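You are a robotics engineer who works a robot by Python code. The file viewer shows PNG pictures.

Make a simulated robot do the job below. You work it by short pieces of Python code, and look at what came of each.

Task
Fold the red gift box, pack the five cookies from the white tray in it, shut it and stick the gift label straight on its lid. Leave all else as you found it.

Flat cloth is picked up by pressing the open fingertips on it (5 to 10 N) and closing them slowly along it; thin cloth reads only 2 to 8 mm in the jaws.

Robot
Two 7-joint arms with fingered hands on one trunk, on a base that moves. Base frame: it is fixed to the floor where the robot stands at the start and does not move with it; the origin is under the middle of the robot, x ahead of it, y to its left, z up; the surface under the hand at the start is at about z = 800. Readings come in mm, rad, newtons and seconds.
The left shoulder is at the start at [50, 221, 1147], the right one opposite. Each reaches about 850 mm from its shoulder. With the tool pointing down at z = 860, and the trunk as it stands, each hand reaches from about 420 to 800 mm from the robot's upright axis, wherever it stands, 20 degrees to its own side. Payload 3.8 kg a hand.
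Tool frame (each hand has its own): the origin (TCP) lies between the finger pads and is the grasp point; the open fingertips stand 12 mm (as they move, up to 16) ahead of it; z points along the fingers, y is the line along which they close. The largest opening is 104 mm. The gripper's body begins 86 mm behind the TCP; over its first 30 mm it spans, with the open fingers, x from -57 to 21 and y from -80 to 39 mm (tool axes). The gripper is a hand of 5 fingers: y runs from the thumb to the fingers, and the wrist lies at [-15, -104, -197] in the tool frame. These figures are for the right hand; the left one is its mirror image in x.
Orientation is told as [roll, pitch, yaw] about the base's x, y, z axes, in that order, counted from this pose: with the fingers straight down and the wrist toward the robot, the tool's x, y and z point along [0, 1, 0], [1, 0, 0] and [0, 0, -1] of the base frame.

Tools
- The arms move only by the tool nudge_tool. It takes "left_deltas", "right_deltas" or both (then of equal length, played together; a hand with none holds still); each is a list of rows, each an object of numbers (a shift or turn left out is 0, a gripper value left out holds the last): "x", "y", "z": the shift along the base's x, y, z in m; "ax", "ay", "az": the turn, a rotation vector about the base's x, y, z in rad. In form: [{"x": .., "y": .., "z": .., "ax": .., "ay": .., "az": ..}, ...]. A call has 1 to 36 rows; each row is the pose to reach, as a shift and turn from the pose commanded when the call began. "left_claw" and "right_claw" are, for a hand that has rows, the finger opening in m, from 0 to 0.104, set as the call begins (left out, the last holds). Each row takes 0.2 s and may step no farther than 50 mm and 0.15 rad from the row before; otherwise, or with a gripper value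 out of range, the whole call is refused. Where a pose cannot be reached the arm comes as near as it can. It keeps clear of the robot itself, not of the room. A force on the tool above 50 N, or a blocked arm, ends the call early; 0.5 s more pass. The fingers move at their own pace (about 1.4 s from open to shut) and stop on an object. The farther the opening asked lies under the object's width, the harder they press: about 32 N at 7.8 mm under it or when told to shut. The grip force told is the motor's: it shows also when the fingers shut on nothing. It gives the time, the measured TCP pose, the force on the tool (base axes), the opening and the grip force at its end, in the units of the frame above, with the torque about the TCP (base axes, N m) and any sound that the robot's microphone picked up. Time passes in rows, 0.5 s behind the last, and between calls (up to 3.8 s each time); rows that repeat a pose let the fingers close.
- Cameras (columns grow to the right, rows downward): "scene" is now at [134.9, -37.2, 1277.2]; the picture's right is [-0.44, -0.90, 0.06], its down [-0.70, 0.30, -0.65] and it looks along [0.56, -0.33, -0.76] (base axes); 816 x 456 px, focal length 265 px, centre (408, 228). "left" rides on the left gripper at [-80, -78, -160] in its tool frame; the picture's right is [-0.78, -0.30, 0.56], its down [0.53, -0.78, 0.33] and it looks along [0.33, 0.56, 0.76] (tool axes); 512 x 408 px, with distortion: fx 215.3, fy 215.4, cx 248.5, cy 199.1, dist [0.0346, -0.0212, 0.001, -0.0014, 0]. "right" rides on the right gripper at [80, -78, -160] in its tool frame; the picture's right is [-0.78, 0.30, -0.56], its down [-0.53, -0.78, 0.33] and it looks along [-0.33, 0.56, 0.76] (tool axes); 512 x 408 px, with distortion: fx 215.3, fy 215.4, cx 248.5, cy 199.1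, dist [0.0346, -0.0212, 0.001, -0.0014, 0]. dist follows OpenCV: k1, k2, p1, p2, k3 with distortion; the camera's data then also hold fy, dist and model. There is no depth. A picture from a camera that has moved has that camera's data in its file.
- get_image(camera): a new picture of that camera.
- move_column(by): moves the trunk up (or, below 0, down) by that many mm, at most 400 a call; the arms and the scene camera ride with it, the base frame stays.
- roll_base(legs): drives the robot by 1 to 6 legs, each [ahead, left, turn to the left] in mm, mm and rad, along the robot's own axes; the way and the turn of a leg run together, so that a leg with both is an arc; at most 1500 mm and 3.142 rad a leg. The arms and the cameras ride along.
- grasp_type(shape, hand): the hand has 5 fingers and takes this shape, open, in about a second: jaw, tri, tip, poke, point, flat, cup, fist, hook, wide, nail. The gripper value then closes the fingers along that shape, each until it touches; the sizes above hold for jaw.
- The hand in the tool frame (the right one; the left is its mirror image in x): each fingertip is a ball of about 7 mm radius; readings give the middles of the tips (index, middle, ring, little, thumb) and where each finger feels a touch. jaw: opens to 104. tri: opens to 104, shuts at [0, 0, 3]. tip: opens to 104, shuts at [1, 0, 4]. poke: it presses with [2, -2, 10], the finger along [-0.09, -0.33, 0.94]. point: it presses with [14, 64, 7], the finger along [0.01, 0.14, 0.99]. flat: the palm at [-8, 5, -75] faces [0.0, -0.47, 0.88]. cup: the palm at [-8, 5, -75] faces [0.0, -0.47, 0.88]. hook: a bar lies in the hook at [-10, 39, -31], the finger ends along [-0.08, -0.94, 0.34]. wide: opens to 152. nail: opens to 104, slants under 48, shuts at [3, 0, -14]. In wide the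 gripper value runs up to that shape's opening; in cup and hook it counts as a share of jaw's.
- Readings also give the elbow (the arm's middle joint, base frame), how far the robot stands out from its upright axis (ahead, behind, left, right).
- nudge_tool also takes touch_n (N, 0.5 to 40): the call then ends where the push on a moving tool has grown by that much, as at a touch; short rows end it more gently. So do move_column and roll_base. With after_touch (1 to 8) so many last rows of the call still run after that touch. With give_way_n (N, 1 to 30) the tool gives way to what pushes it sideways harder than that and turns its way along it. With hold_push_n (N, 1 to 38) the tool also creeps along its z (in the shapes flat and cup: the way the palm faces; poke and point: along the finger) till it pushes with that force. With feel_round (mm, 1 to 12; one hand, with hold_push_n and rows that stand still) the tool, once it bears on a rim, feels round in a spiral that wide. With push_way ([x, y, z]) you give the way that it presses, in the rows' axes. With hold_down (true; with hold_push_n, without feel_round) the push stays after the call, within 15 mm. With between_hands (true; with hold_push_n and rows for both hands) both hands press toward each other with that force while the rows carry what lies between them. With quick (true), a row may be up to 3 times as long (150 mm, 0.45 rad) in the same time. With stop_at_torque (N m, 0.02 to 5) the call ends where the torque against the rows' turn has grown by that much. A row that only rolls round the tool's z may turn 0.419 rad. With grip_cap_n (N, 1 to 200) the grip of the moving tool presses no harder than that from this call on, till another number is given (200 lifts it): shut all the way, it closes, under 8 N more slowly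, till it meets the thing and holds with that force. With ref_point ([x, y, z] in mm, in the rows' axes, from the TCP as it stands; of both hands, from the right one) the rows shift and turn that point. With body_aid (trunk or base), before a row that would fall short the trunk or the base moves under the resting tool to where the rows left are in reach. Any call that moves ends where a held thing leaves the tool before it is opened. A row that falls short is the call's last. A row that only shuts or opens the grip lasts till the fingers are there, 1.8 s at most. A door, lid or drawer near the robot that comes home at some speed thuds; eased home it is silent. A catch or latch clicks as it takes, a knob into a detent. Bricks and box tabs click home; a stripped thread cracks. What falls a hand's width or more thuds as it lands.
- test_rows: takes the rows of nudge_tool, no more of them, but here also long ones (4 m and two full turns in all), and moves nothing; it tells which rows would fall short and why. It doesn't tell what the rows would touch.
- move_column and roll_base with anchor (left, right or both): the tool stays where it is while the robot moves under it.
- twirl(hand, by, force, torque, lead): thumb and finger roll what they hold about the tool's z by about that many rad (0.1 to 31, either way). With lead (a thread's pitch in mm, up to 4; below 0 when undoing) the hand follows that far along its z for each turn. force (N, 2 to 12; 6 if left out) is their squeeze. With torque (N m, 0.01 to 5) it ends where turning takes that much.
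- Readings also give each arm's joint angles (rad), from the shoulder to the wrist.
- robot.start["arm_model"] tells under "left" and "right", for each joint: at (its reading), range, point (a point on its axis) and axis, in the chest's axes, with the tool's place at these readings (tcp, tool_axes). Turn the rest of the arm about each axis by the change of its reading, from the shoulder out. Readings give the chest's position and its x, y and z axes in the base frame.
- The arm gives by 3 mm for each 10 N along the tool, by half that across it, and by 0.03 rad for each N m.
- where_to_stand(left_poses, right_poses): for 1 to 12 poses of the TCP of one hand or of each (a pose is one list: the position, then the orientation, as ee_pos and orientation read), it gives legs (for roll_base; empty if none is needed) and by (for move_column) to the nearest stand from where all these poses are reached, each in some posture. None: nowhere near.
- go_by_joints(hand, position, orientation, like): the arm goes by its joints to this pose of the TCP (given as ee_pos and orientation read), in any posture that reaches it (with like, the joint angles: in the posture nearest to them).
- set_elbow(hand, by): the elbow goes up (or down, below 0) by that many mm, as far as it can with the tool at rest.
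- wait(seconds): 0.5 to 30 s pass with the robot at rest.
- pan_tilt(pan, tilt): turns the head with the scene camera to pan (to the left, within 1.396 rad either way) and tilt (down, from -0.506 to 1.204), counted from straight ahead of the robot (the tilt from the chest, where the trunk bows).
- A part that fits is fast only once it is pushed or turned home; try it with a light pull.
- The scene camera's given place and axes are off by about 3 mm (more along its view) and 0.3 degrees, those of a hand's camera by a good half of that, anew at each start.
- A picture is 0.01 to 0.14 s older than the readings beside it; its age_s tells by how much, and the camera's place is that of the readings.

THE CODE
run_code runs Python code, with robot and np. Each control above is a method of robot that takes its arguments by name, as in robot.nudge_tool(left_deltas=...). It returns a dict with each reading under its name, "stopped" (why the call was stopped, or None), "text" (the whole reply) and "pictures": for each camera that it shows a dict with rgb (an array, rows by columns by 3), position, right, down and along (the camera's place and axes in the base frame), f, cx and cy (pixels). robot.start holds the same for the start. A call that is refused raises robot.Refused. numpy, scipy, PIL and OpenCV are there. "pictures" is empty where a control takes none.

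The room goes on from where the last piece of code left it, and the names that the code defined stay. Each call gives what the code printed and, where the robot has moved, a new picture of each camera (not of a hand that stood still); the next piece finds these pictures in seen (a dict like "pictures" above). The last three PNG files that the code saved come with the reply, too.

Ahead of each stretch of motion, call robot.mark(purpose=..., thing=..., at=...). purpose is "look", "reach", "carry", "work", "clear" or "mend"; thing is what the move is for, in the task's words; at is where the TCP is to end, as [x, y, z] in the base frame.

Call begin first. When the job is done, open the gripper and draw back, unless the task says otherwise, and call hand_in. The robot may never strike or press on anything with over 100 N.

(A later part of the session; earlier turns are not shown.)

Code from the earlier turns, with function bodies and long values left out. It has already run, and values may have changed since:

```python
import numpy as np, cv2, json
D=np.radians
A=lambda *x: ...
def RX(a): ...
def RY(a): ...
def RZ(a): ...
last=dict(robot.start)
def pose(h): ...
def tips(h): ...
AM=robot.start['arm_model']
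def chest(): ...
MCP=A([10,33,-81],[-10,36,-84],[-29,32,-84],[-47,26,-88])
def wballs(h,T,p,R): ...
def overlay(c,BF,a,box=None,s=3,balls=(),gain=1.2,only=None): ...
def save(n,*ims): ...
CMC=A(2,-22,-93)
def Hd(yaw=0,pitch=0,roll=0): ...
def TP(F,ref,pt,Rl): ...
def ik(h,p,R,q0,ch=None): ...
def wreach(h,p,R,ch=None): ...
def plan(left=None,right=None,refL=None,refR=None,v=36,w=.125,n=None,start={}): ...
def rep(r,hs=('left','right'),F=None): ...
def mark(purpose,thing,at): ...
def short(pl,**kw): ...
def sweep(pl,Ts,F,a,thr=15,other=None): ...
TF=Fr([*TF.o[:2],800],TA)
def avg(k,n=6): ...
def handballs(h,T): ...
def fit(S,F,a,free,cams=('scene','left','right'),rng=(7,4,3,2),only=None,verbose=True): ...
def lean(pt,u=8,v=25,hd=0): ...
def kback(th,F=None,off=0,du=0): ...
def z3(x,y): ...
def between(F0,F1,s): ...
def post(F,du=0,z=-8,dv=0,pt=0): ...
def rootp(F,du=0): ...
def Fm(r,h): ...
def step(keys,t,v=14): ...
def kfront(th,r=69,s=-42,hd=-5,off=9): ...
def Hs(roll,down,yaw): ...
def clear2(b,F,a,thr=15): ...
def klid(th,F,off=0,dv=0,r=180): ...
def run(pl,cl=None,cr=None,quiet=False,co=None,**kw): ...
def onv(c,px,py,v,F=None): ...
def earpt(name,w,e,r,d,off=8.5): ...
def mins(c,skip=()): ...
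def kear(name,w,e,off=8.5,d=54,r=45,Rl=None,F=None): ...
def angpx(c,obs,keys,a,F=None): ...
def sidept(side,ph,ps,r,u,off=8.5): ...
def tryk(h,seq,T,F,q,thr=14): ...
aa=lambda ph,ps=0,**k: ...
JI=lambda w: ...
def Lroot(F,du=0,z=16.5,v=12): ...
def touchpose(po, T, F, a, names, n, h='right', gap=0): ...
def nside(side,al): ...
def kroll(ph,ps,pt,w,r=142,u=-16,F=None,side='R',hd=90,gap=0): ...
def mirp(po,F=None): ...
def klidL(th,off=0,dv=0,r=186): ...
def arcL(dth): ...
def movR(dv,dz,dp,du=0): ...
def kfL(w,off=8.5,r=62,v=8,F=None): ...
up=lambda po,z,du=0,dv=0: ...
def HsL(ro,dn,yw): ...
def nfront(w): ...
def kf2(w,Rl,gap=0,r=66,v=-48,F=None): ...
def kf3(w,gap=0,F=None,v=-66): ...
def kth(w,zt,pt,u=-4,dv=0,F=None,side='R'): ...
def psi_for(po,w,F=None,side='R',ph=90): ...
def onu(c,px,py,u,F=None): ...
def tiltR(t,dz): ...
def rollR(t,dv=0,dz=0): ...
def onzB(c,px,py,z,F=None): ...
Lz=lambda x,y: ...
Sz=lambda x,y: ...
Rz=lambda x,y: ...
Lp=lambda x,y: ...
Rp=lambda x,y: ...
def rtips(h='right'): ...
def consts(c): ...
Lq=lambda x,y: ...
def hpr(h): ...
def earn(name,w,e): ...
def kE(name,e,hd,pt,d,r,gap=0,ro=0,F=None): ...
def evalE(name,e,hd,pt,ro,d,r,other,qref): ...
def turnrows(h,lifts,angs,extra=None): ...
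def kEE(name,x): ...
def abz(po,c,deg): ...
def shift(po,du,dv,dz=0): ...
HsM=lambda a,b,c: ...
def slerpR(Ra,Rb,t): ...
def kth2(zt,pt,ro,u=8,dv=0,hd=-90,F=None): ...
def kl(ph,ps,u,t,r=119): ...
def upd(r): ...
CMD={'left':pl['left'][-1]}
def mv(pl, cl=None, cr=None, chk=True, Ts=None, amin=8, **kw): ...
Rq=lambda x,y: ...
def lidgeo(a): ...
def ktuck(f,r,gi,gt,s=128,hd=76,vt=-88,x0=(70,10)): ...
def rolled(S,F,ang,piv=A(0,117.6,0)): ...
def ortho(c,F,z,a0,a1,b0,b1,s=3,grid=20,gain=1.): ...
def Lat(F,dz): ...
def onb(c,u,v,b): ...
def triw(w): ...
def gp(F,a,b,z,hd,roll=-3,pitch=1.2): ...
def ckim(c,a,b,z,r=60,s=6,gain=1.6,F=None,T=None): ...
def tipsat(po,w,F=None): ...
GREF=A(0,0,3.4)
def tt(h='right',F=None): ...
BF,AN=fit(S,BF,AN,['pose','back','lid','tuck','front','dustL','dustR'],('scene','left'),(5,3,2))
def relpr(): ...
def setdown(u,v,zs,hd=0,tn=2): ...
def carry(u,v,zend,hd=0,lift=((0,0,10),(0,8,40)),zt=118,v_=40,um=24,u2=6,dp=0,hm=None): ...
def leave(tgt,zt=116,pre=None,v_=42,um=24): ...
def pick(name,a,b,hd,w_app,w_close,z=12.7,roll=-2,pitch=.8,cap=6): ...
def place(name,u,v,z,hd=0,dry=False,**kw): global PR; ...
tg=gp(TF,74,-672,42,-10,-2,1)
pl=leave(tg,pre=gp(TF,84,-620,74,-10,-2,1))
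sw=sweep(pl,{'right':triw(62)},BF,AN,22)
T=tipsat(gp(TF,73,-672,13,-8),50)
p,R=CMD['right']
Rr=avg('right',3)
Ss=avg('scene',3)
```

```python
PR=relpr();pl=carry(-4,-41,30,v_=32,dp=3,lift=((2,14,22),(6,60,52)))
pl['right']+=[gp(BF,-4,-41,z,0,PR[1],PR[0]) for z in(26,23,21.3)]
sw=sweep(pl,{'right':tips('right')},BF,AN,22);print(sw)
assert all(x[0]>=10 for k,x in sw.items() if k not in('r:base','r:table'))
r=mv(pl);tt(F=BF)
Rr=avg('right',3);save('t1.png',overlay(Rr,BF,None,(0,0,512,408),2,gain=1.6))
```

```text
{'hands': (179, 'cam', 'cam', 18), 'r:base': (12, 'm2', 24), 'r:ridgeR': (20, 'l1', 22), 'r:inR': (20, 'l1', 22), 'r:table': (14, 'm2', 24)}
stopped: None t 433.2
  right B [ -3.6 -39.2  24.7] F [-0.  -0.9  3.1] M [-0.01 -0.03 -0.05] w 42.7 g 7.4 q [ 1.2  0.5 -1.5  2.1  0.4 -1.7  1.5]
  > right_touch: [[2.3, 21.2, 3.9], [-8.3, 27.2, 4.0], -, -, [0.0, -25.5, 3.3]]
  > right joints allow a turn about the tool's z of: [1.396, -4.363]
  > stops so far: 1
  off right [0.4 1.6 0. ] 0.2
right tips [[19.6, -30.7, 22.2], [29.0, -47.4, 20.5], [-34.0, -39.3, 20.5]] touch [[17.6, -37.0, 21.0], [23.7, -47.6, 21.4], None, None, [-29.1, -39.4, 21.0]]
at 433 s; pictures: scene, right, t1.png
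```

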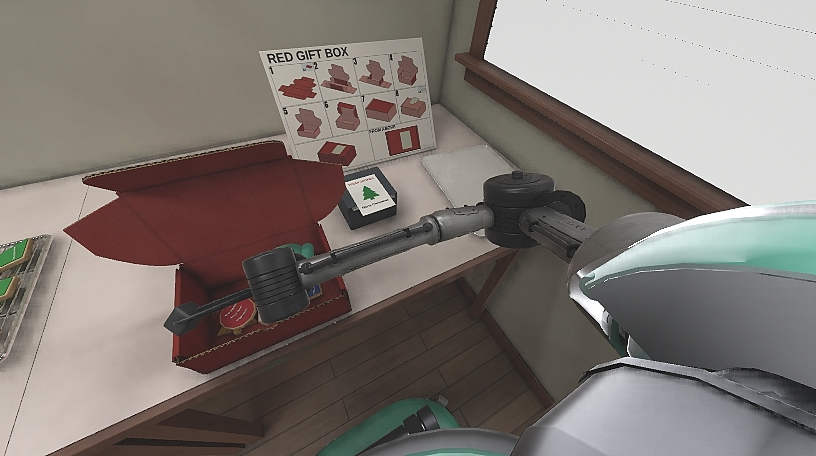

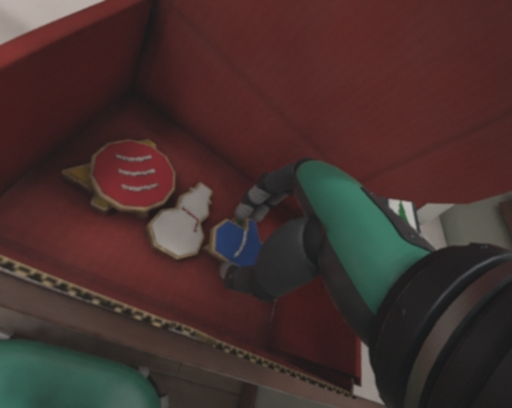

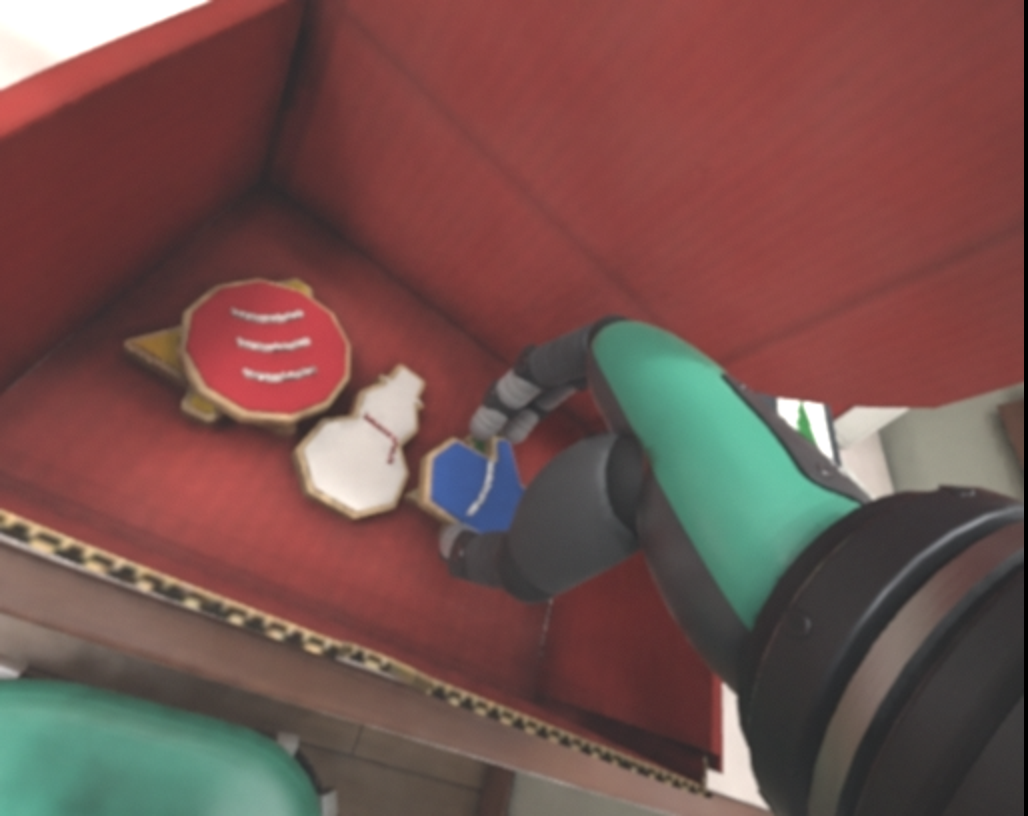

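```python
def simflap(law,beta,mu,err,lead=0,pre=2.,mut=.5,kn=1.3,kt=3.,phimax=60,N=5000,seed=0,phi0=(2,3)):
    # units N, mm, rad; overdamped quasi-static planar model
    My=115.;d=73.5;hw=108.3;ul=88.;W=2.2
    q=np.array([0,0,0,0,D(phi0[0]),D(phi0[1])]);rest=q[4:].copy();mx=q[4:].copy()
    cor=np.array([[78,118],[78,-118],[-78,118],[-78,-118.]]);anc=cor.copy();wn=np.array([.3,.3,.2,.2])*W
    slip=[None,None];log=[];fy=D(law[1])
    for it in range(N):
        t=it/N;ph=D(phimax)*max(0,(t-.15)/.85);app=min(1,t/.15)
        c,s=np.cos(q[2]),np.sin(q[2]);Rz=np.array([[c,-s],[s,c]]);G=np.zeros(6);Fs=[]
        P=q[:2]+cor@Rz.T;f=-(P-anc)*3.;m=np.linalg.norm(f,axis=1);k=np.minimum(1,mut*wn/(m+1e-9));f*=k[:,None];anc=P+f/3.
        G[:2]+=f.sum(0);rr=P-q[:2];G[2]+=(rr[:,0]*f[:,1]-rr[:,1]*f[:,0]).sum()
        for i,sv in enumerate((1,-1)):
            b=D(beta(np.degrees(ph)));n=np.array([-np.sin(b),-sv*np.cos(b)]);tg=np.array([-np.cos(b),sv*np.sin(b)])
            H=np.array([ul-d*np.sin(ph),sv*(hw+d*np.cos(ph)-lead*np.sin(np.pi*ph/D(90)))])+err[i]+n*(pre-10*(1-app))
            pl_=np.array([ul-q[3]-d*np.sin(q[4+i]),sv*(hw+d*np.cos(q[4+i]))]);E=q[:2]+Rz@pl_
            pen=(H-E)@n;F=np.zeros(2)
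            if pen>0:
                x=(E-H)@tg
                if slip[i] is None: slip[i]=x
                ft=np.clip(-kt*(x-slip[i]),-mu*kn*pen,mu*kn*pen);slip[i]=x+ft/kt;F=kn*pen*n+ft*tg
            else: slip[i]=None
            G[:2]+=F;r_=E-q[:2];G[2]+=r_[0]*F[1]-r_[1]*F[0];Fl=Rz.T@F;G[3]-=Fl[0]
            G[4+i]+=Fl@np.array([-d*np.cos(q[4+i]),-sv*d*np.sin(q[4+i])]);Fs.append(np.linalg.norm(F))
            if law[0]=='pl':
                M=My*(q[4+i]-rest[i])/fy
                if abs(M)>My: M=np.sign(M)*My;rest[i]=q[4+i]-np.sign(M)*fy
            else: M=My*(q[4+i]-D(phi0[i]))/D(90)
            G[4+i]-=M
        G[3]-=np.clip(1.94*q[3]/(93*fy),-1.94,1.94)
        q=q+G*np.array([.03,.03,.03/150**2,.08,.12/d**2,.12/d**2])
        log.append([*q,*Fs])
    L=np.array(log);return 'du %.0f dv %.0f yaw %.1f lid %.0f..%.0f phi %.0f %.0f Fmax %.1f'%(L[-1,0],L[-1,1],np.degrees(L[-1,2]),L[:,3].min(),L[:,3].max(),*np.degrees(L[-1,4:6]),L[:,6:].max())
E1=np.array([[2,2.],[-2,0]]);E2=np.array([[-3,-2.],[1,-2]])
for law in(('pl',10),('pl',25),('lin',90)):
  for mu in(.5,1.):
    for b in(15,30):
        print(law,mu,b,simflap(law,lambda p:b,mu,E1),'|',simflap(law,lambda p:b,mu,E2))
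```

```text
('pl', 10) 0.5 15 du -3 dv 0 yaw -0.4 lid 0..10 phi 58 60 Fmax 5.4 | du -3 dv -3 yaw -0.4 lid 0..10 phi 60 60 Fmax 5.3
('pl', 10) 0.5 30 du -2 dv 0 yaw -0.3 lid 0..10 phi 57 59 Fmax 5.6 | du -3 dv -3 yaw 0.1 lid 0..10 phi 59 59 Fmax 5.4
('pl', 10) 1.0 15 du -3 dv 0 yaw -0.4 lid 0..10 phi 58 60 Fmax 5.4 | du -3 dv -3 yaw -0.4 lid 0..10 phi 60 60 Fmax 5.3
('pl', 10) 1.0 30 du -2 dv -0 yaw -0.7 lid 0..10 phi 58 60 Fmax 5.6 | du -3 dv -3 yaw 0.1 lid 0..10 phi 59 59 Fmax 5.4
('pl', 25) 0.5 15 du -0 dv -0 yaw -0.3 lid -0..8 phi 58 61 Fmax 3.9 | du -0 dv -2 yaw -0.5 lid 0..8 phi 60 59 Fmax 3.8
('pl', 25) 0.5 30 du -0 dv -0 yaw -0.0 lid 0..8 phi 56 59 Fmax 3.4 | du -0 dv -2 yaw -0.3 lid 0..9 phi 60 57 Fmax 3.4
('pl', 25) 1.0 15 du -0 dv -0 yaw -0.3 lid -0..8 phi 58 61 Fmax 3.9 | du -0 dv -2 yaw -0.5 lid 0..8 phi 60 59 Fmax 3.8
('pl', 25) 1.0 30 du -0 dv -1 yaw -0.5 lid 0..7 phi 57 61 Fmax 3.9 | du -0 dv -2 yaw -0.2 lid 0..9 phi 60 58 Fmax 3.4
('lin', 90) 0.5 15 du -0 dv -0 yaw -0.2 lid -0..5 phi 58 61 Fmax 1.7 | du -0 dv -2 yaw -0.5 lid 0..4 phi 61 60 Fmax 1.8
('lin', 90) 0.5 30 du -0 dv 0 yaw -0.0 lid 0..11 phi 55 58 Fmax 1.3 | du -0 dv -1 yaw -0.2 lid 0..11 phi 59 55 Fmax 1.3
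('lin', 90) 1.0 15 du -0 dv -0 yaw -0.3 lid -0..5 phi 58 61 Fmax 1.7 | du -0 dv -2 yaw -0.5 lid 0..4 phi 61 60 Fmax 1.8
('lin', 90) 1.0 30 du -0 dv -1 yaw -0.5 lid 0..5 phi 58 61 Fmax 1.8 | du -0 dv -2 yaw -0.2 lid 0..6 phi 61 58 Fmax 1.7
at 433 s; pictures: none, as the robot has not moved
```

```python
cN=A(0,-.471,.882);cF=A(0,.882,.471)
def Fl(beta,down,roll=0):
    # right flat hand: fingers along heading beta (inward), pitched down; roll 0 = thumb up, 90 = palm down
    M=RZ(beta)@RY(down)@RX(-roll);Fd,N,X=M[:,0],M[:,1],M[:,2]
    return np.c_[X,.882*Fd-.471*N,.471*Fd+.882*N]/np.hypot(.882,.471)**A(0,1,1)
print(Fl(0,0)@cF,Fl(0,0)@cN,Fl(0,0,90)@cN,Fl(0,30)@cF,np.linalg.det(Fl(20,30,40)))
MT=A(-11,103,-25)   # rough middle tip in the flat shape
def lidf(th,a=None):
    h=lidgeo(a or AN)[0];return h,A(-np.sin(D(th)),0,np.cos(D(th))),A(np.cos(D(th)),0,np.sin(D(th)))
th0=AN['back']+AN['lid']-90;h1,e0,n0=lidf(th0);print(th0,h1)
def fpt(s,d,phi,th,g=0):
    h,e,n=lidf(th);o=A(0,-1,0);return h+s*e+108.3*o+d*(np.cos(D(phi))*o-np.sin(D(phi))*n)+g*(np.sin(D(phi))*o+np.cos(D(phi))*n)
seqR=[('pre',TP(BF,MT,A(85,-245,178),Fl(22,25))),('start',TP(BF,MT,A(108,-183,175),Fl(22,25))),('fold',TP(BF,MT,fpt(108,36,92,0,8.5),Fl(15,25))),('55',TP(BF,MT,fpt(108,36,92,55,8.5),Fl(15,30))),
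 ('tuck0',TP(BF,MT,A(-85,-10,200),Fl(25,45,80))),('tuck1',TP(BF,MT,A(-78,-10,115),Fl(25,30,90))),('press',TP(BF,MT,A(-55,-30,97),Fl(30,30,90)))]
cp0,cR0=chest();rg=np.array(AM['right']['range'])
for da,db in[(0,0),(-170,50),(-200,50)]:
    ch=(cp0+TF.R@A(da,db,0),cR0);print(da,db);q=np.array(last['right_joint angles'])
    for k,po in seqR[:(1 if da==0 else 9)]:
        q,e1,e2,pts=ik('right',*po,q,ch)
        print('  ',k,q.round(1),round(e1),'mg',np.minimum(q-rg[:,0],rg[:,1]-q).min().round(2),'wr',round(wreach('right',*po,ch)),'elb',TF.l(pts[3]).round(-1),'wrist',TF.l(pts[5]).round(-1))
print(TF.l(cp0))
```

```text
[ 9.99882493e-01 -3.51363911e-18  0.00000000e+00] [-9.50582949e-18  9.99882493e-01  0.00000000e+00] [-9.50582949e-18  2.22018513e-16 -9.99882493e-01] [ 8.65923640e-01 -3.51363911e-18 -4.99941247e-01] 0.9999999999999996
-4.753782410795026 [82.10456861  0.         83.37693161]
0 0
   pre [ 1.1  1.8 -1.2  2.4  2.2 -0.2  0.9] 0 mg 0.1 wr 280 elb [-300. -660.  380.] wrist [ -40. -480.  290.]
-170 50
   pre [ 0.9  1.2 -0.8  1.7  2.1 -0.6  0.9] 0 mg 0.78 wr 453 elb [-350. -580.  280.] wrist [ -40. -480.  290.]
   start [ 1.1  1.1 -0.9  1.7  1.8 -0.6  1.1] 0 mg 0.83 wr 458 elb [-310. -560.  270.] wrist [ -20. -420.  280.]
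   fold [ 1.1  1.1 -1.1  2.1  1.  -0.5  2.1] 0 mg 0.44 wr 369 elb [-320. -560.  280.] wrist [ -90. -320.  300.]
   55 [ 0.9  1.2 -1.   2.3  0.7 -0.5  2.4] 0 mg 0.26 wr 321 elb [-360. -580.  270.] wrist [-160. -320.  240.]
   tuck0 [ 1.6  0.7 -1.3  2.1  1.4 -1.5  1.1] 0 mg 0.41 wr 361 elb [-220. -480.  340.] wrist [-130. -180.  420.]
   tuck1 [ 1.4  0.8 -1.5  2.3  0.8 -1.3  1.1] 0 mg 0.23 wr 314 elb [-250. -510.  300.] wrist [-180. -190.  290.]
   press [ 1.4  0.9 -1.5  2.2  0.9 -1.1  0.9] 0 mg 0.31 wr 334 elb [-270. -530.  300.] wrist [-150. -230.  280.]
-200 50
   pre [ 1.   1.1 -0.8  1.6  2.  -0.7  0.9] 0 mg 0.83 wr 480 elb [-360. -570.  270.] wrist [ -40. -480.  290.]
   start [ 1.1  0.9 -0.9  1.5  1.8 -0.6  1.1] 0 mg 0.97 wr 487 elb [-320. -540.  260.] wrist [ -20. -420.  280.]
   fold [ 1.1  1.  -1.1  1.9  1.1 -0.5  2. ] 0 mg 0.56 wr 399 elb [-330. -550.  270.] wrist [ -90. -320.  300.]
   55 [ 0.9  1.1 -1.1  2.1  0.8 -0.5  2.3] 0 mg 0.37 wr 350 elb [-370. -570.  260.] wrist [-160. -320.  240.]
   tuck0 [ 1.7  0.7 -1.3  2.   1.4 -1.5  1. ] 0 mg 0.5 wr 388 elb [-240. -480.  350.] wrist [-130. -180.  420.]
   tuck1 [ 1.5  0.8 -1.5  2.2  0.8 -1.2  1. ] 0 mg 0.33 wr 341 elb [-270. -510.  300.] wrist [-180. -190.  290.]
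   press [ 1.4  0.9 -1.5  2.1  0.9 -1.1  0.8] 0 mg 0.42 wr 362 elb [-280. -520.  300.] wrist [-150. -230.  280.]
[-326.78118193 -146.04790364  359.5       ]
at 433 s; pictures: none, as the robot has not moved
```

```python
p,R=CMD['right'];c=BF.l(p+R@GREF);Rf=BF.R@Fl(22,25)
stg=(TF.w(A(170,-375,195)),slerpR(BF.R@Hd(0,0,0),Rf,.55))
ks=[(p+A(0,0,30),R),gp(BF,c[0],c[1],78,0,-2,1),gp(BF,c[0],c[1]-18,116,0,-2,2),(BF.w(A(2,-125,135)),slerpR(R,stg[1],.15)),(BF.w(A(14,-215,160)),slerpR(R,stg[1],.55)),stg]
pl=plan(right=ks,start=CMD,v=38);pl['right']=[CMD['right']]+pl['right']
sw=sweep(pl,{'right':triw(56)},BF,AN,25);print(short(pl),sw,round(min(wreach('right',*p) for p in pl['right'])))
mvs={'right':[(stg[0]+TF.R@A(-200,50,0)*t,stg[1]) for t in np.linspace(0,1,11)]};print(sweep(mvs,{'right':triw(56)},BF,AN,45))
```

```text
N=12 every row is in reach {'r:base': (12, 'm2', 0), 'r:front': (21, 't1', 0), 'r:back': (24, 'm1', 0), 'r:backR': (24, 'l1', 0), 'r:ridgeR': (20, 'l1', 0), 'r:inR': (20, 'l1', 0), 'r:table': (15, 'm2', 0), 'hands': (178, 'cam', 'cam', 2), 'r:dustR': (19, 'm1', 6)} 279
{'hands': (467, 'cam', 'i2', 10)}
at 433 s; pictures: scene
```

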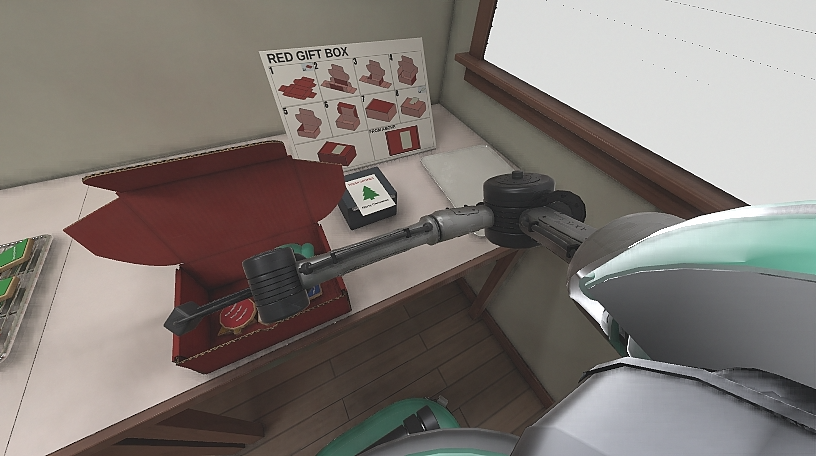

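```python
mark('clear','blue mitten cookie',stg[0])
r=mv(pl,cr=58,Ts={'right':triw(58)})
Ss=avg('scene',6)
save('t1.png',ortho(Ss,BF,16,-85,85,-125,125,s=4,gain=1.4),ortho(Ss,TF,8,0,380,-830,-500,s=1.8,grid=0))
```

```text
stopped: None t 437.0
  right B [  92.1 -276.3  194.3] F [ 1.2 -0.2  0. ] M [0.01 0.03 0.  ] w 57.3 g 0.1 q [ 1.   1.4 -0.8  2.   1.6 -0.8  1. ]
  > right joints allow a turn about the tool's z of: [2.618, -2.618]
  > stops so far: 1
  off right [ 2.2  1.3 -0.2] 0.3
at 437 s; pictures: scene, right, t1.png
```

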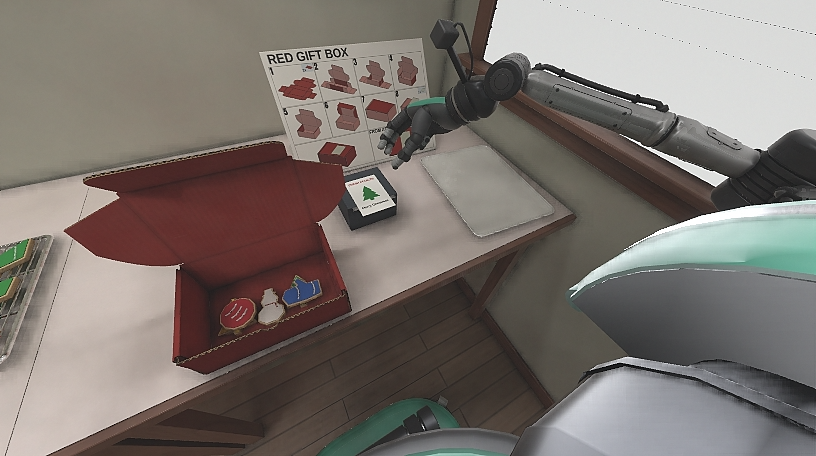

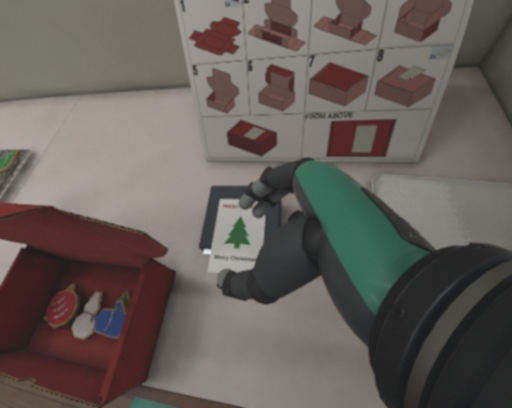

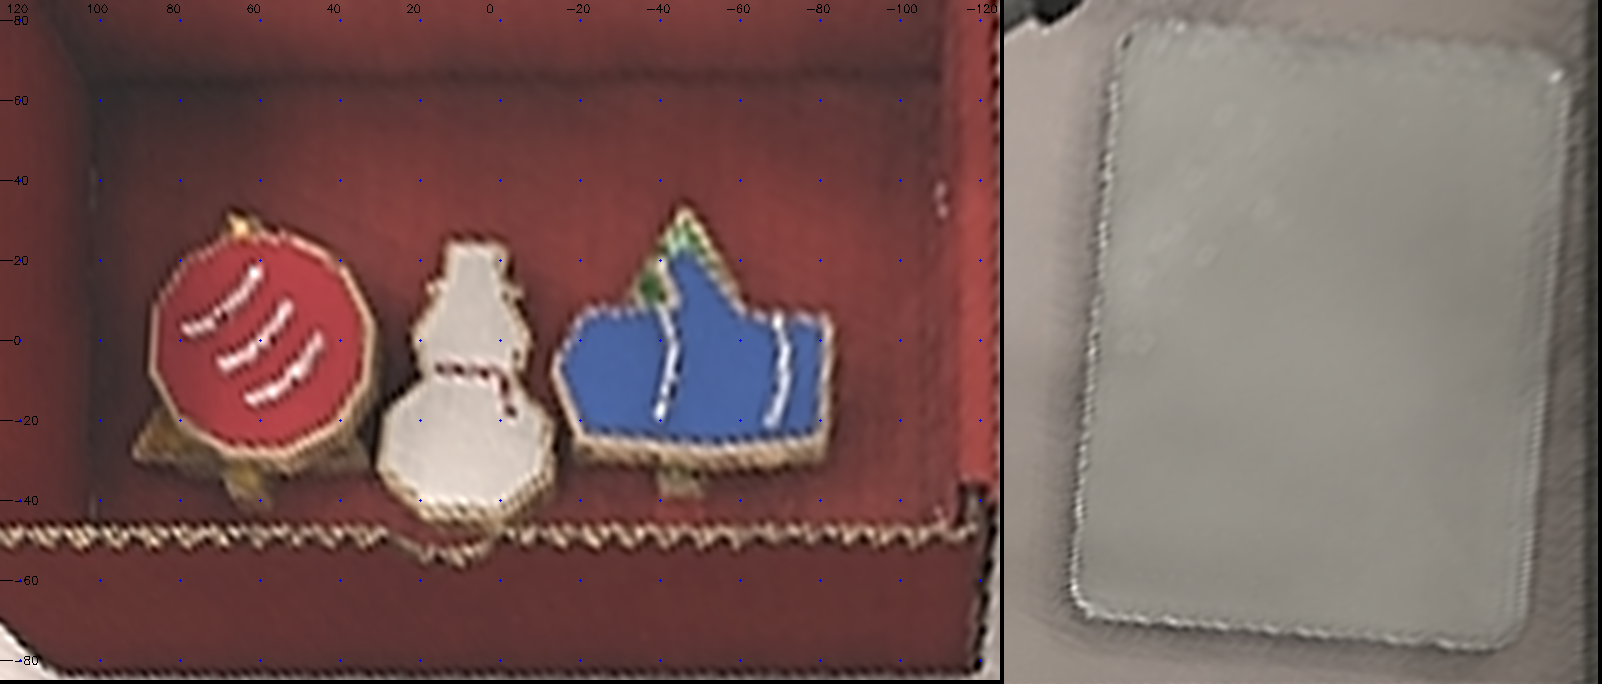

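```python
Rr=avg('right',16);Ss=avg('scene',16);CARD_R=Rr;CARD_S=Ss
save('t1.png',overlay(Rr,BF,None,(175,0,475,175),5,gain=1.5))
save('t2.png',overlay(Ss,BF,None,(255,30,445,175),8,gain=1.2))
```

```text
at 437 s; pictures: t1.png, t2.png
```

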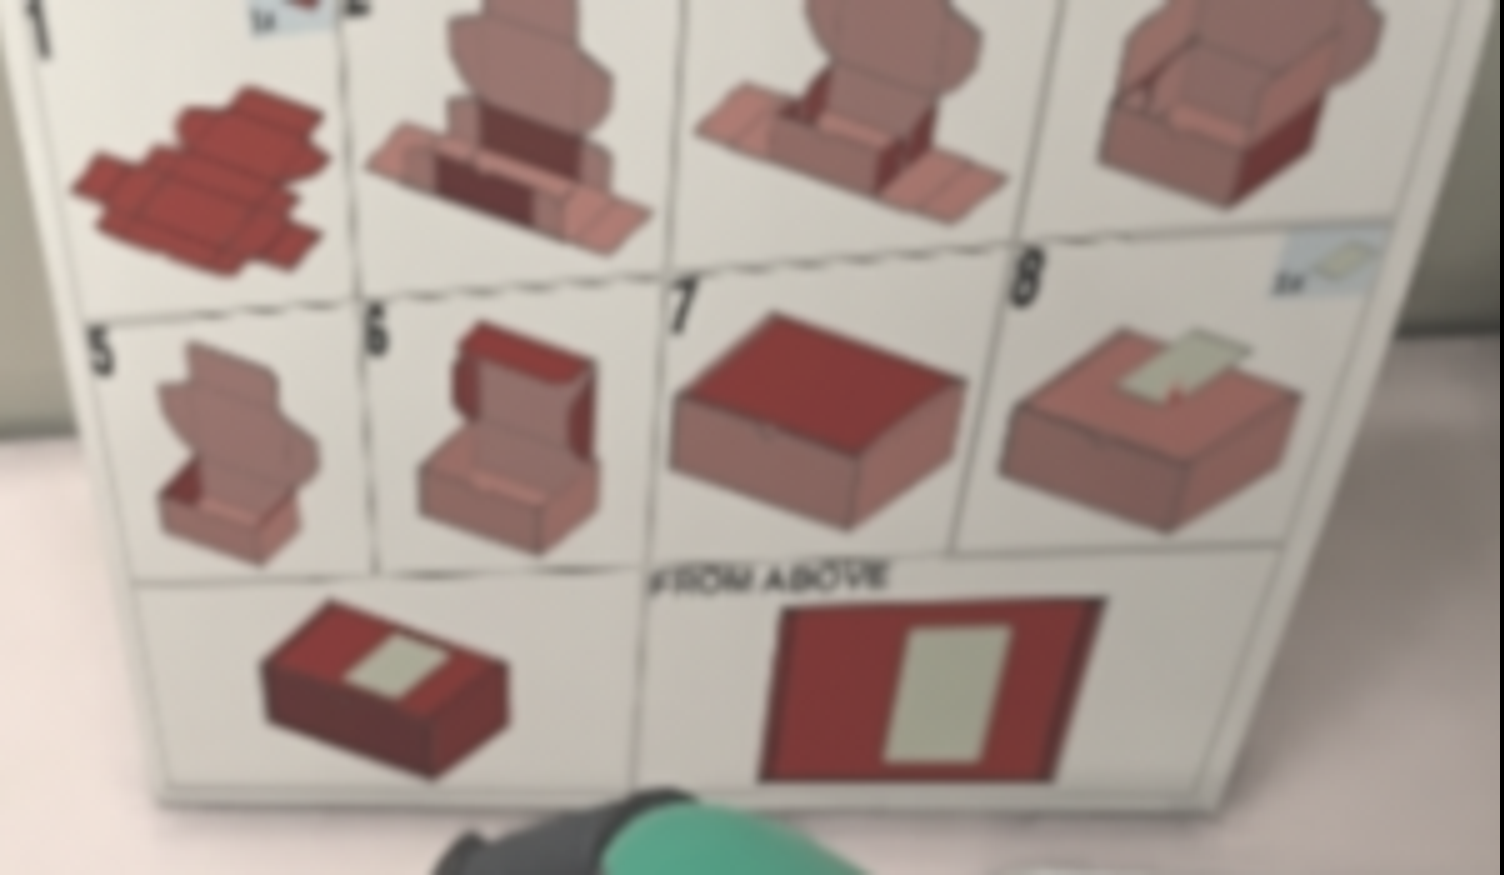

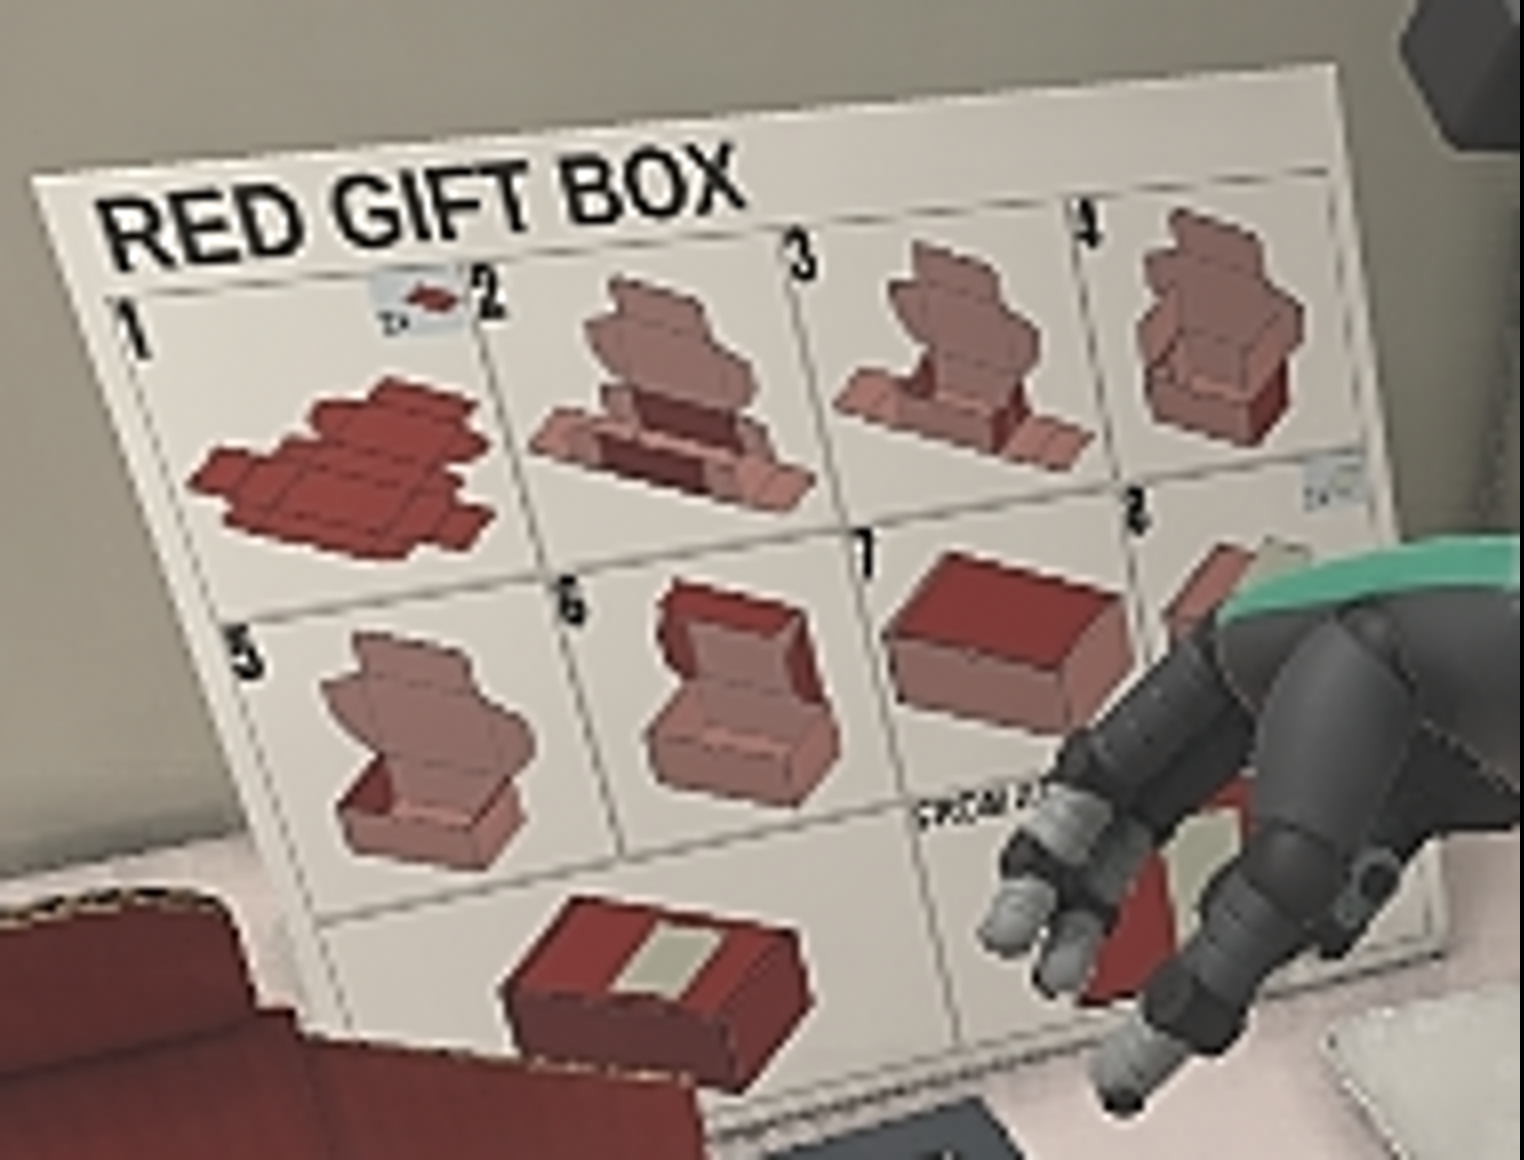

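```python
mark('reach','lid of the red gift box',pose('right')[0]+TF.R@A(-200,50,0))
r=upd(robot.roll_base(legs=[[-200,50,0]]));rep(r)
r=upd(robot.pan_tilt(pan=0.0,tilt=0.68))
for h in('left','right'):
    r=upd(robot.grasp_type(shape='flat',hand=h));CMD[h]=pose(h);print(h,TF.l(pose(h)[0]).round(),tips(h).tolist(),last[h+'_grip_width'])
print(last['robot x, y, heading'],TF.l(chest()[0]).round())
S={k:avg(k,5) for k in('scene','left','right')}
BF,AN=fit(S,BF,AN,['pose','back','lid','tuck','front','dustL','dustR'],('scene','left','right'),(6,4,3,2))
save('t1.png',overlay(S['scene'],BF,AN,(150,30,666,400),3))
save('t2.png',overlay(S['left'],BF,AN,(0,0,512,408),2,gain=1.5),overlay(S['right'],BF,AN,(0,0,512,408),2,gain=1.5))
```

```text
stopped: None t 439.2
  left B [-128.3  334.8  175.1] F [ 0.3 -0.1  0.4] M [ 0.03  0.02 -0.02] w 34.3 g 0.1 q [ 0.5  0.7  0.2  2.   0.9 -1.7 -0.1]
  right B [-111.  -231.7  194.2] F [ 0.8 -0.2 -1.3] M [-0.01  0.02  0.01] w 57.3 g 0.0 q [ 1.   1.4 -0.8  2.   1.6 -0.8  1. ]
  > stops so far: 1
left [-38. 241. 176.] [[-10.8, 91.1, -19.2], [10.1, 98.7, -13.4], [32.4, 90.6, -17.1], [53.6, 70.2, -30.1], [-44.6, 53.6, -46.4]] 95.7
right [ -30. -326.  195.] [[10.8, 94.1, -22.1], [-11.5, 104.0, -17.4], [-33.2, 90.0, -16.5], [-53.1, 69.2, -30.1], [43.3, 55.3, -46.9]] 96.2
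[-219.6, -34.1, -0.298] [-530.  -98.  360.]
fit: table [ 85.8 -96.1   0.5] yaw -1.11 {'back': '85.0±0.5', 'lid': '-0.5±0.8', 'tuck': '45.3±0.7', 'front': '86.6±0.3', 'dustL': '3.4±0.9', 'dustR': '5.8±1.1'} {'scene': 528, 'left': 200, 'right': 305} med 0.29
at 442 s; pictures: scene, right, left, t1.png
```

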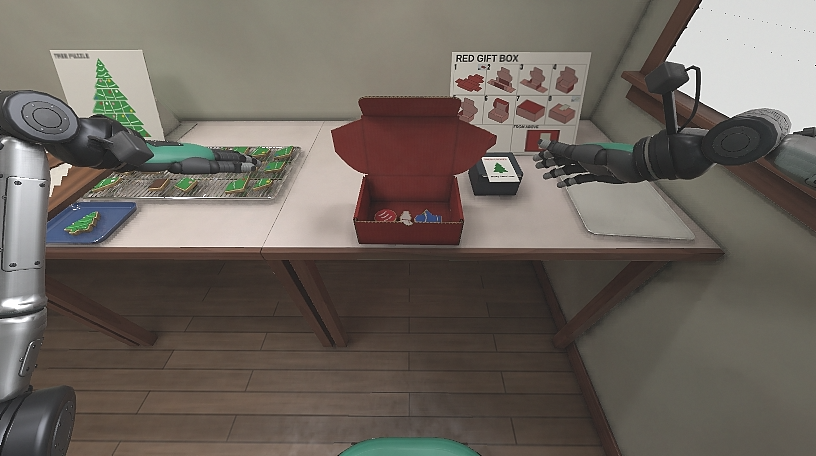

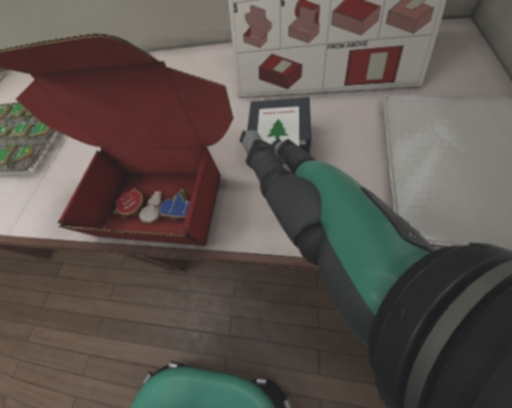

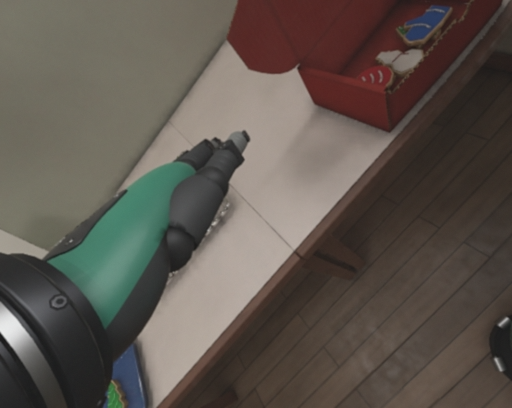

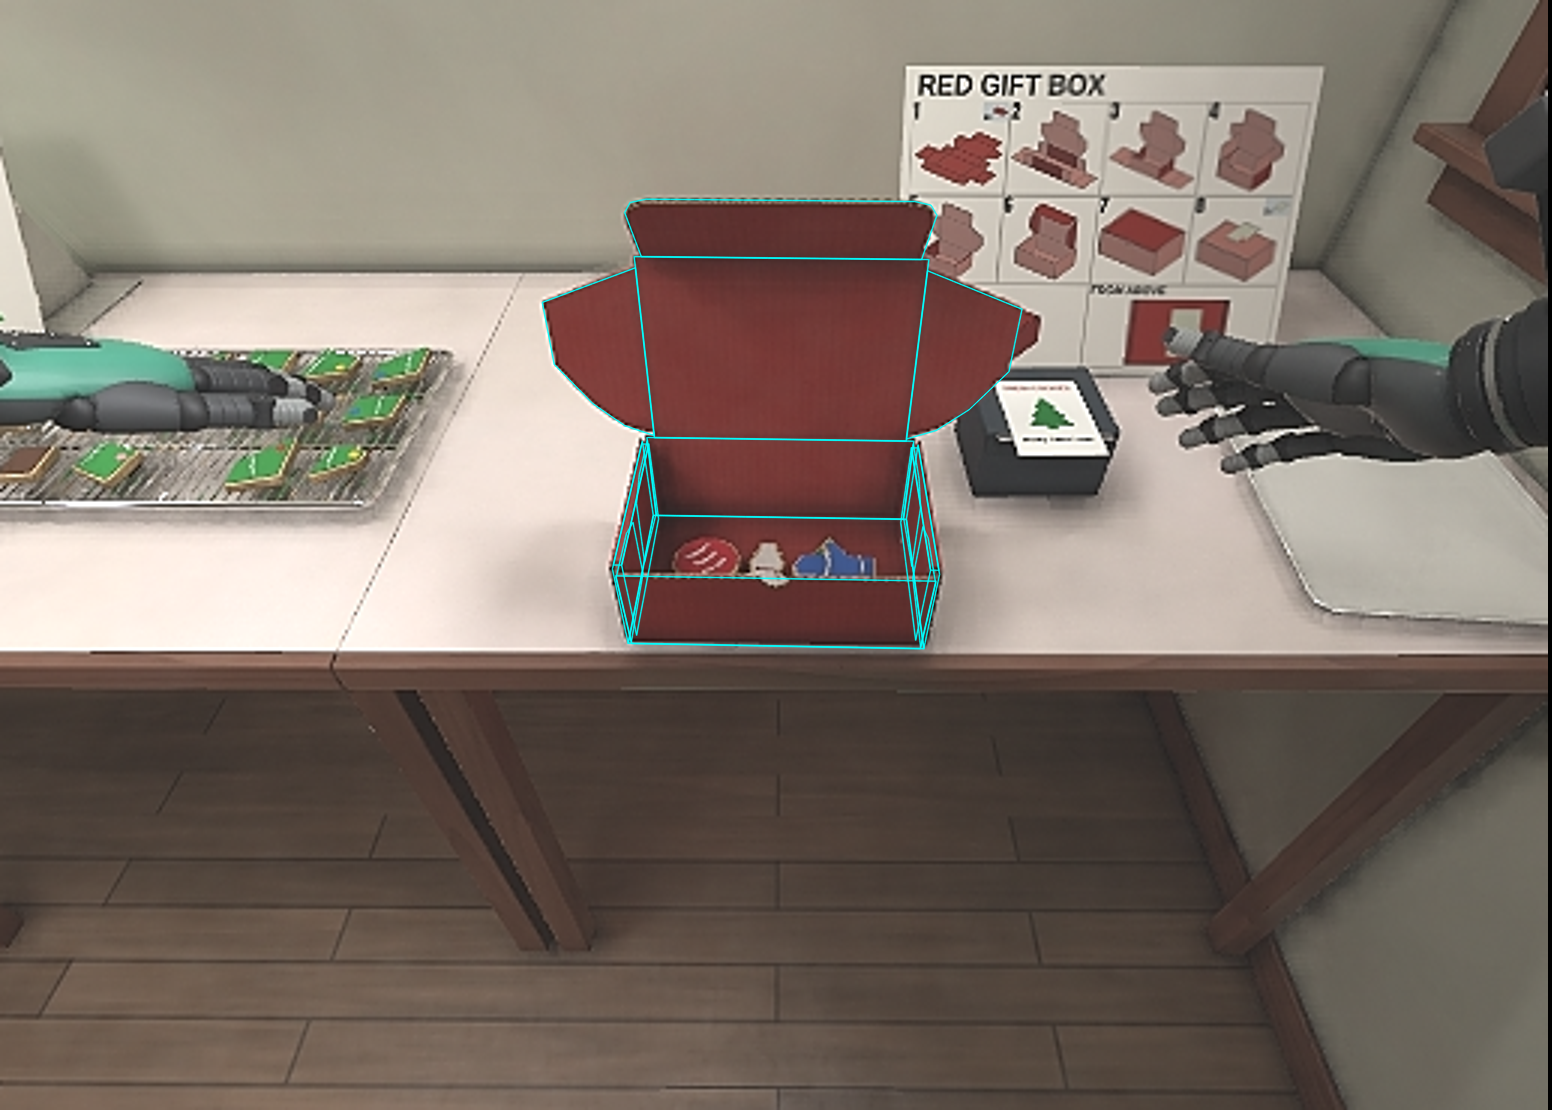

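```python
FT=tips('right').copy();print(MCP,CMC)
def fballs(T):
    caps=[]
    for i in range(4):
        m=MCP[i];t=T[i];pip=m+(t-m)*.52-cN*2.5
        caps+=[(m,pip,10,8.5,3*i),(pip,t,8,7,3*i+1),(m,A(-15+(m[0]+18)*.6,-45,-120),12,15,2)]
    mid=CMC+(T[4]-CMC)*.45+A(8,0,0)
    caps+=[(CMC,mid,18,13,12),(mid,T[4],11,7.5,13),(A(-15,-58,-130),A(-15,-104,-197),30,42,14),(A(80,-78,-160),A(86,-88,-174),16,18,15),(A(80,-88,-174),A(0,-80,-160),8,10,15)]
    out=[]
    for a,b,r1,r2,k in caps:
        for s in np.linspace(0,1,max(2,int(np.linalg.norm(b-a)/4))): out.append([*(a+(b-a)*s),r1+(r2-r1)*s,k])
    return np.array(out)
_hb_old=handballs
def handballs(h,T):
    if T[1][1]>85 and T[4][1]>20:
        o=fballs(T)
        if h=='left': o[:,0]*=-1
        return o
    return _hb_old(h,T)
bR=wballs('right',FT,*pose('right'));bL=wballs('left',FT,*pose('left'))
save('t1.png',overlay(S['scene'],BF,None,(520,100,720,220),6,balls=[bR[::3]]))
save('t2.png',overlay(S['left'],BF,None,(100,80,330,320),3,gain=1.6,balls=[bL[::3]]),overlay(S['right'],BF,None,(200,80,430,320),3,gain=1.6,balls=[bR[::3]]))
for n,t in zip('imrlt',FT): print(n,round((t-A(0,5,-75))@cF,1),round((t-A(0,5,-75))@cN,1))
for m in MCP: print(round((m-A(0,5,-75))@cF,1),round((m-A(0,5,-75))@cN,1))
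```

```text
[[ 10.  33. -81.]
 [-10.  36. -84.]
 [-29.  32. -84.]
 [-47.  26. -88.]] [  2. -22. -93.]
i 103.5 4.7
m 114.4 4.2
r 102.5 11.6
l 77.8 9.4
t 57.6 1.1
21.9 -18.5
23.1 -22.5
19.6 -20.7
12.4 -21.4
at 442 s; pictures: t1.png, t2.png
```

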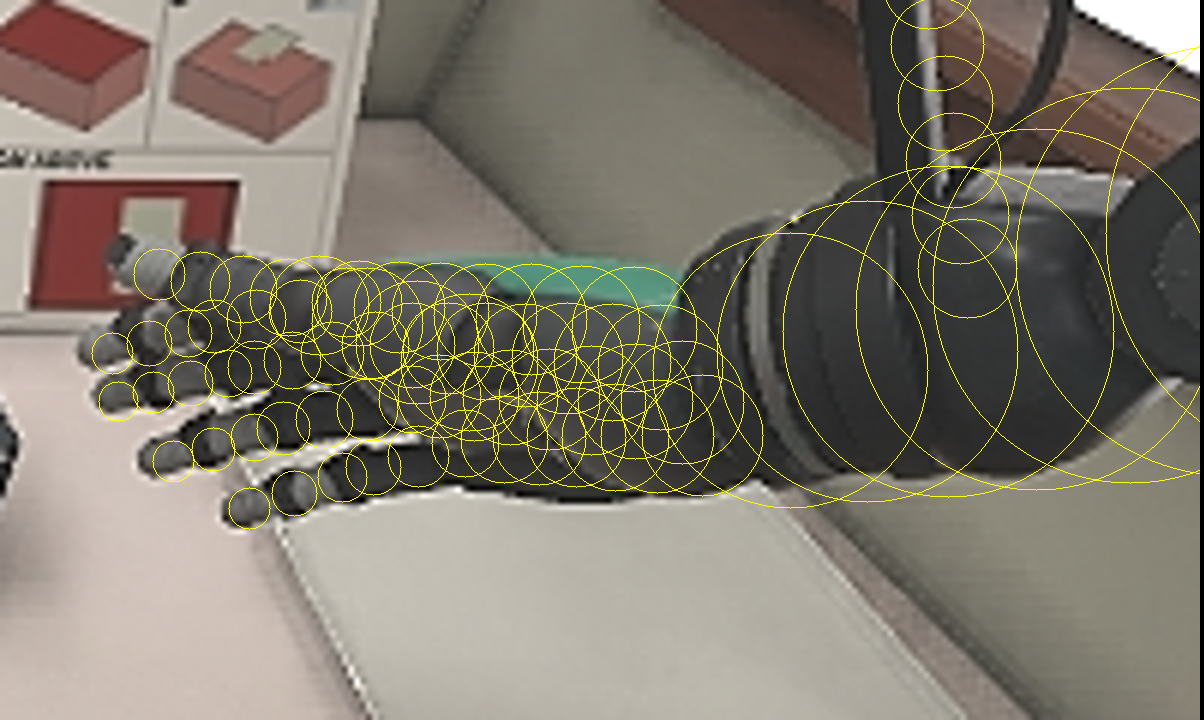

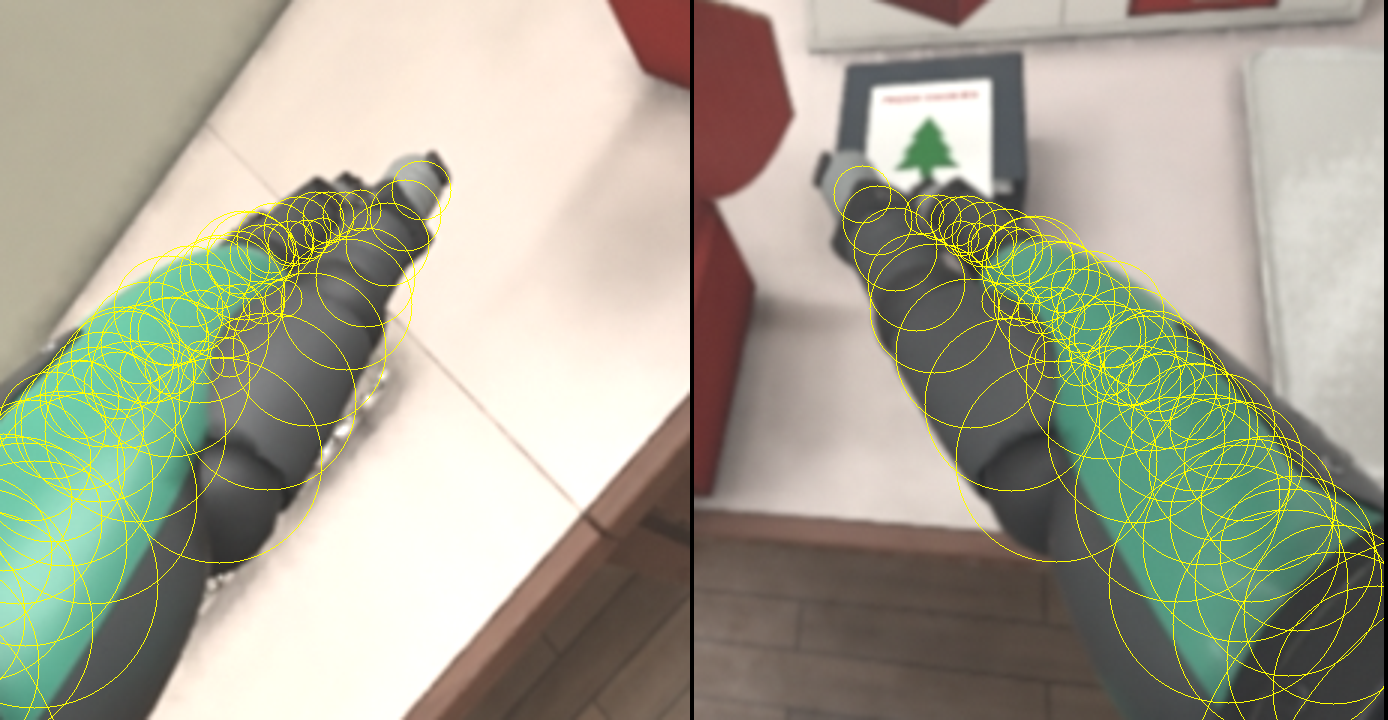

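```python
th0=AN['back']+AN['lid']-90;print(th0,lidgeo(AN)[0])
def ang(th,ph,tuck=46,a=None):
    a=dict(a or AN);a.update(lid=th+90-a['back'],dustL=ph,dustR=ph,tuck=tuck);return a
RT=FT[2];dirR=(FT[2]-MCP[2]);dirR/=np.linalg.norm(dirR)
def flappose(ph,th,beta=3,down=20,ov=30,s=107,pre=1.5,F=None):
    F=F or BF;Rl=Fl(beta,down);Cc=RT-dirR*ov
    nn=Rl@cN;fd=Rl@dirR;nn=np.cross(A(0,0,1),fd);nn/=np.linalg.norm(nn)
    ph1=90-np.degrees(np.arctan2(fd[1],fd[0]))
    if ph<=ph1: po=TP(F,Cc,fpt(s,73.5,ph,th)-nn*9,Rl)
    else:
        t=fpt(s,73.5,ph1,th)-nn*9+fd*ov;h,e,n=lidf(th);x=t-h-A(0,-108.3,0);d_=x@(np.cos(D(ph1))*A(0,-1,0)-np.sin(D(ph1))*n)
        po=TP(F,RT,fpt(x@e,d_,ph,th,8.5),Rl)
    a=ang(th,ph);p,R=po
    if ph>5: p,R=touchpose((p-F.R@nn*6,R),FT,F,a,['dustR'],-nn,gap=-pre)
    return (p,R),a
for ph in(6,10,20,35,50,65,75,85,95):
    po,a=flappose(ph,th0);t=BF.l(po[0]+po[1]@RT);print(ph,t.round(1),clear2(wballs('right',FT,*po),BF,a,7))
```

```text
-5.478843685384263 [84.81252415  0.         83.18411948]
6 [ 119.4 -183.3  179.5] {'dustR:l2': -2}
10 [ 114.3 -182.6  180. ] {'dustR:l2': -2}
20 [ 102.  -179.3  181.2] {'dustR:l2': -2}
35 [  85.1 -170.4  182.8] {'dustR:l2': -2}
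50 [  71.  -157.5  184.2] {'dustR:l2': -2}
65 [  60.6 -141.4  185.2] {'dustR:l2': -2}
75 [  54.5 -130.2  185.6] {'dustR:r2': 2, 'dustR:l2': -1}
85 [  49.9 -119.2  185.9] {'dustR:m2': 6, 'dustR:r2': -1, 'dustR:l2': 0}
95 [  48.4 -111.3  186. ] {'dustR:i2': 6, 'dustR:m2': 3, 'dustR:r2': -1, 'dustR:l2': 5}
at 442 s; pictures: none, as the robot has not moved
```

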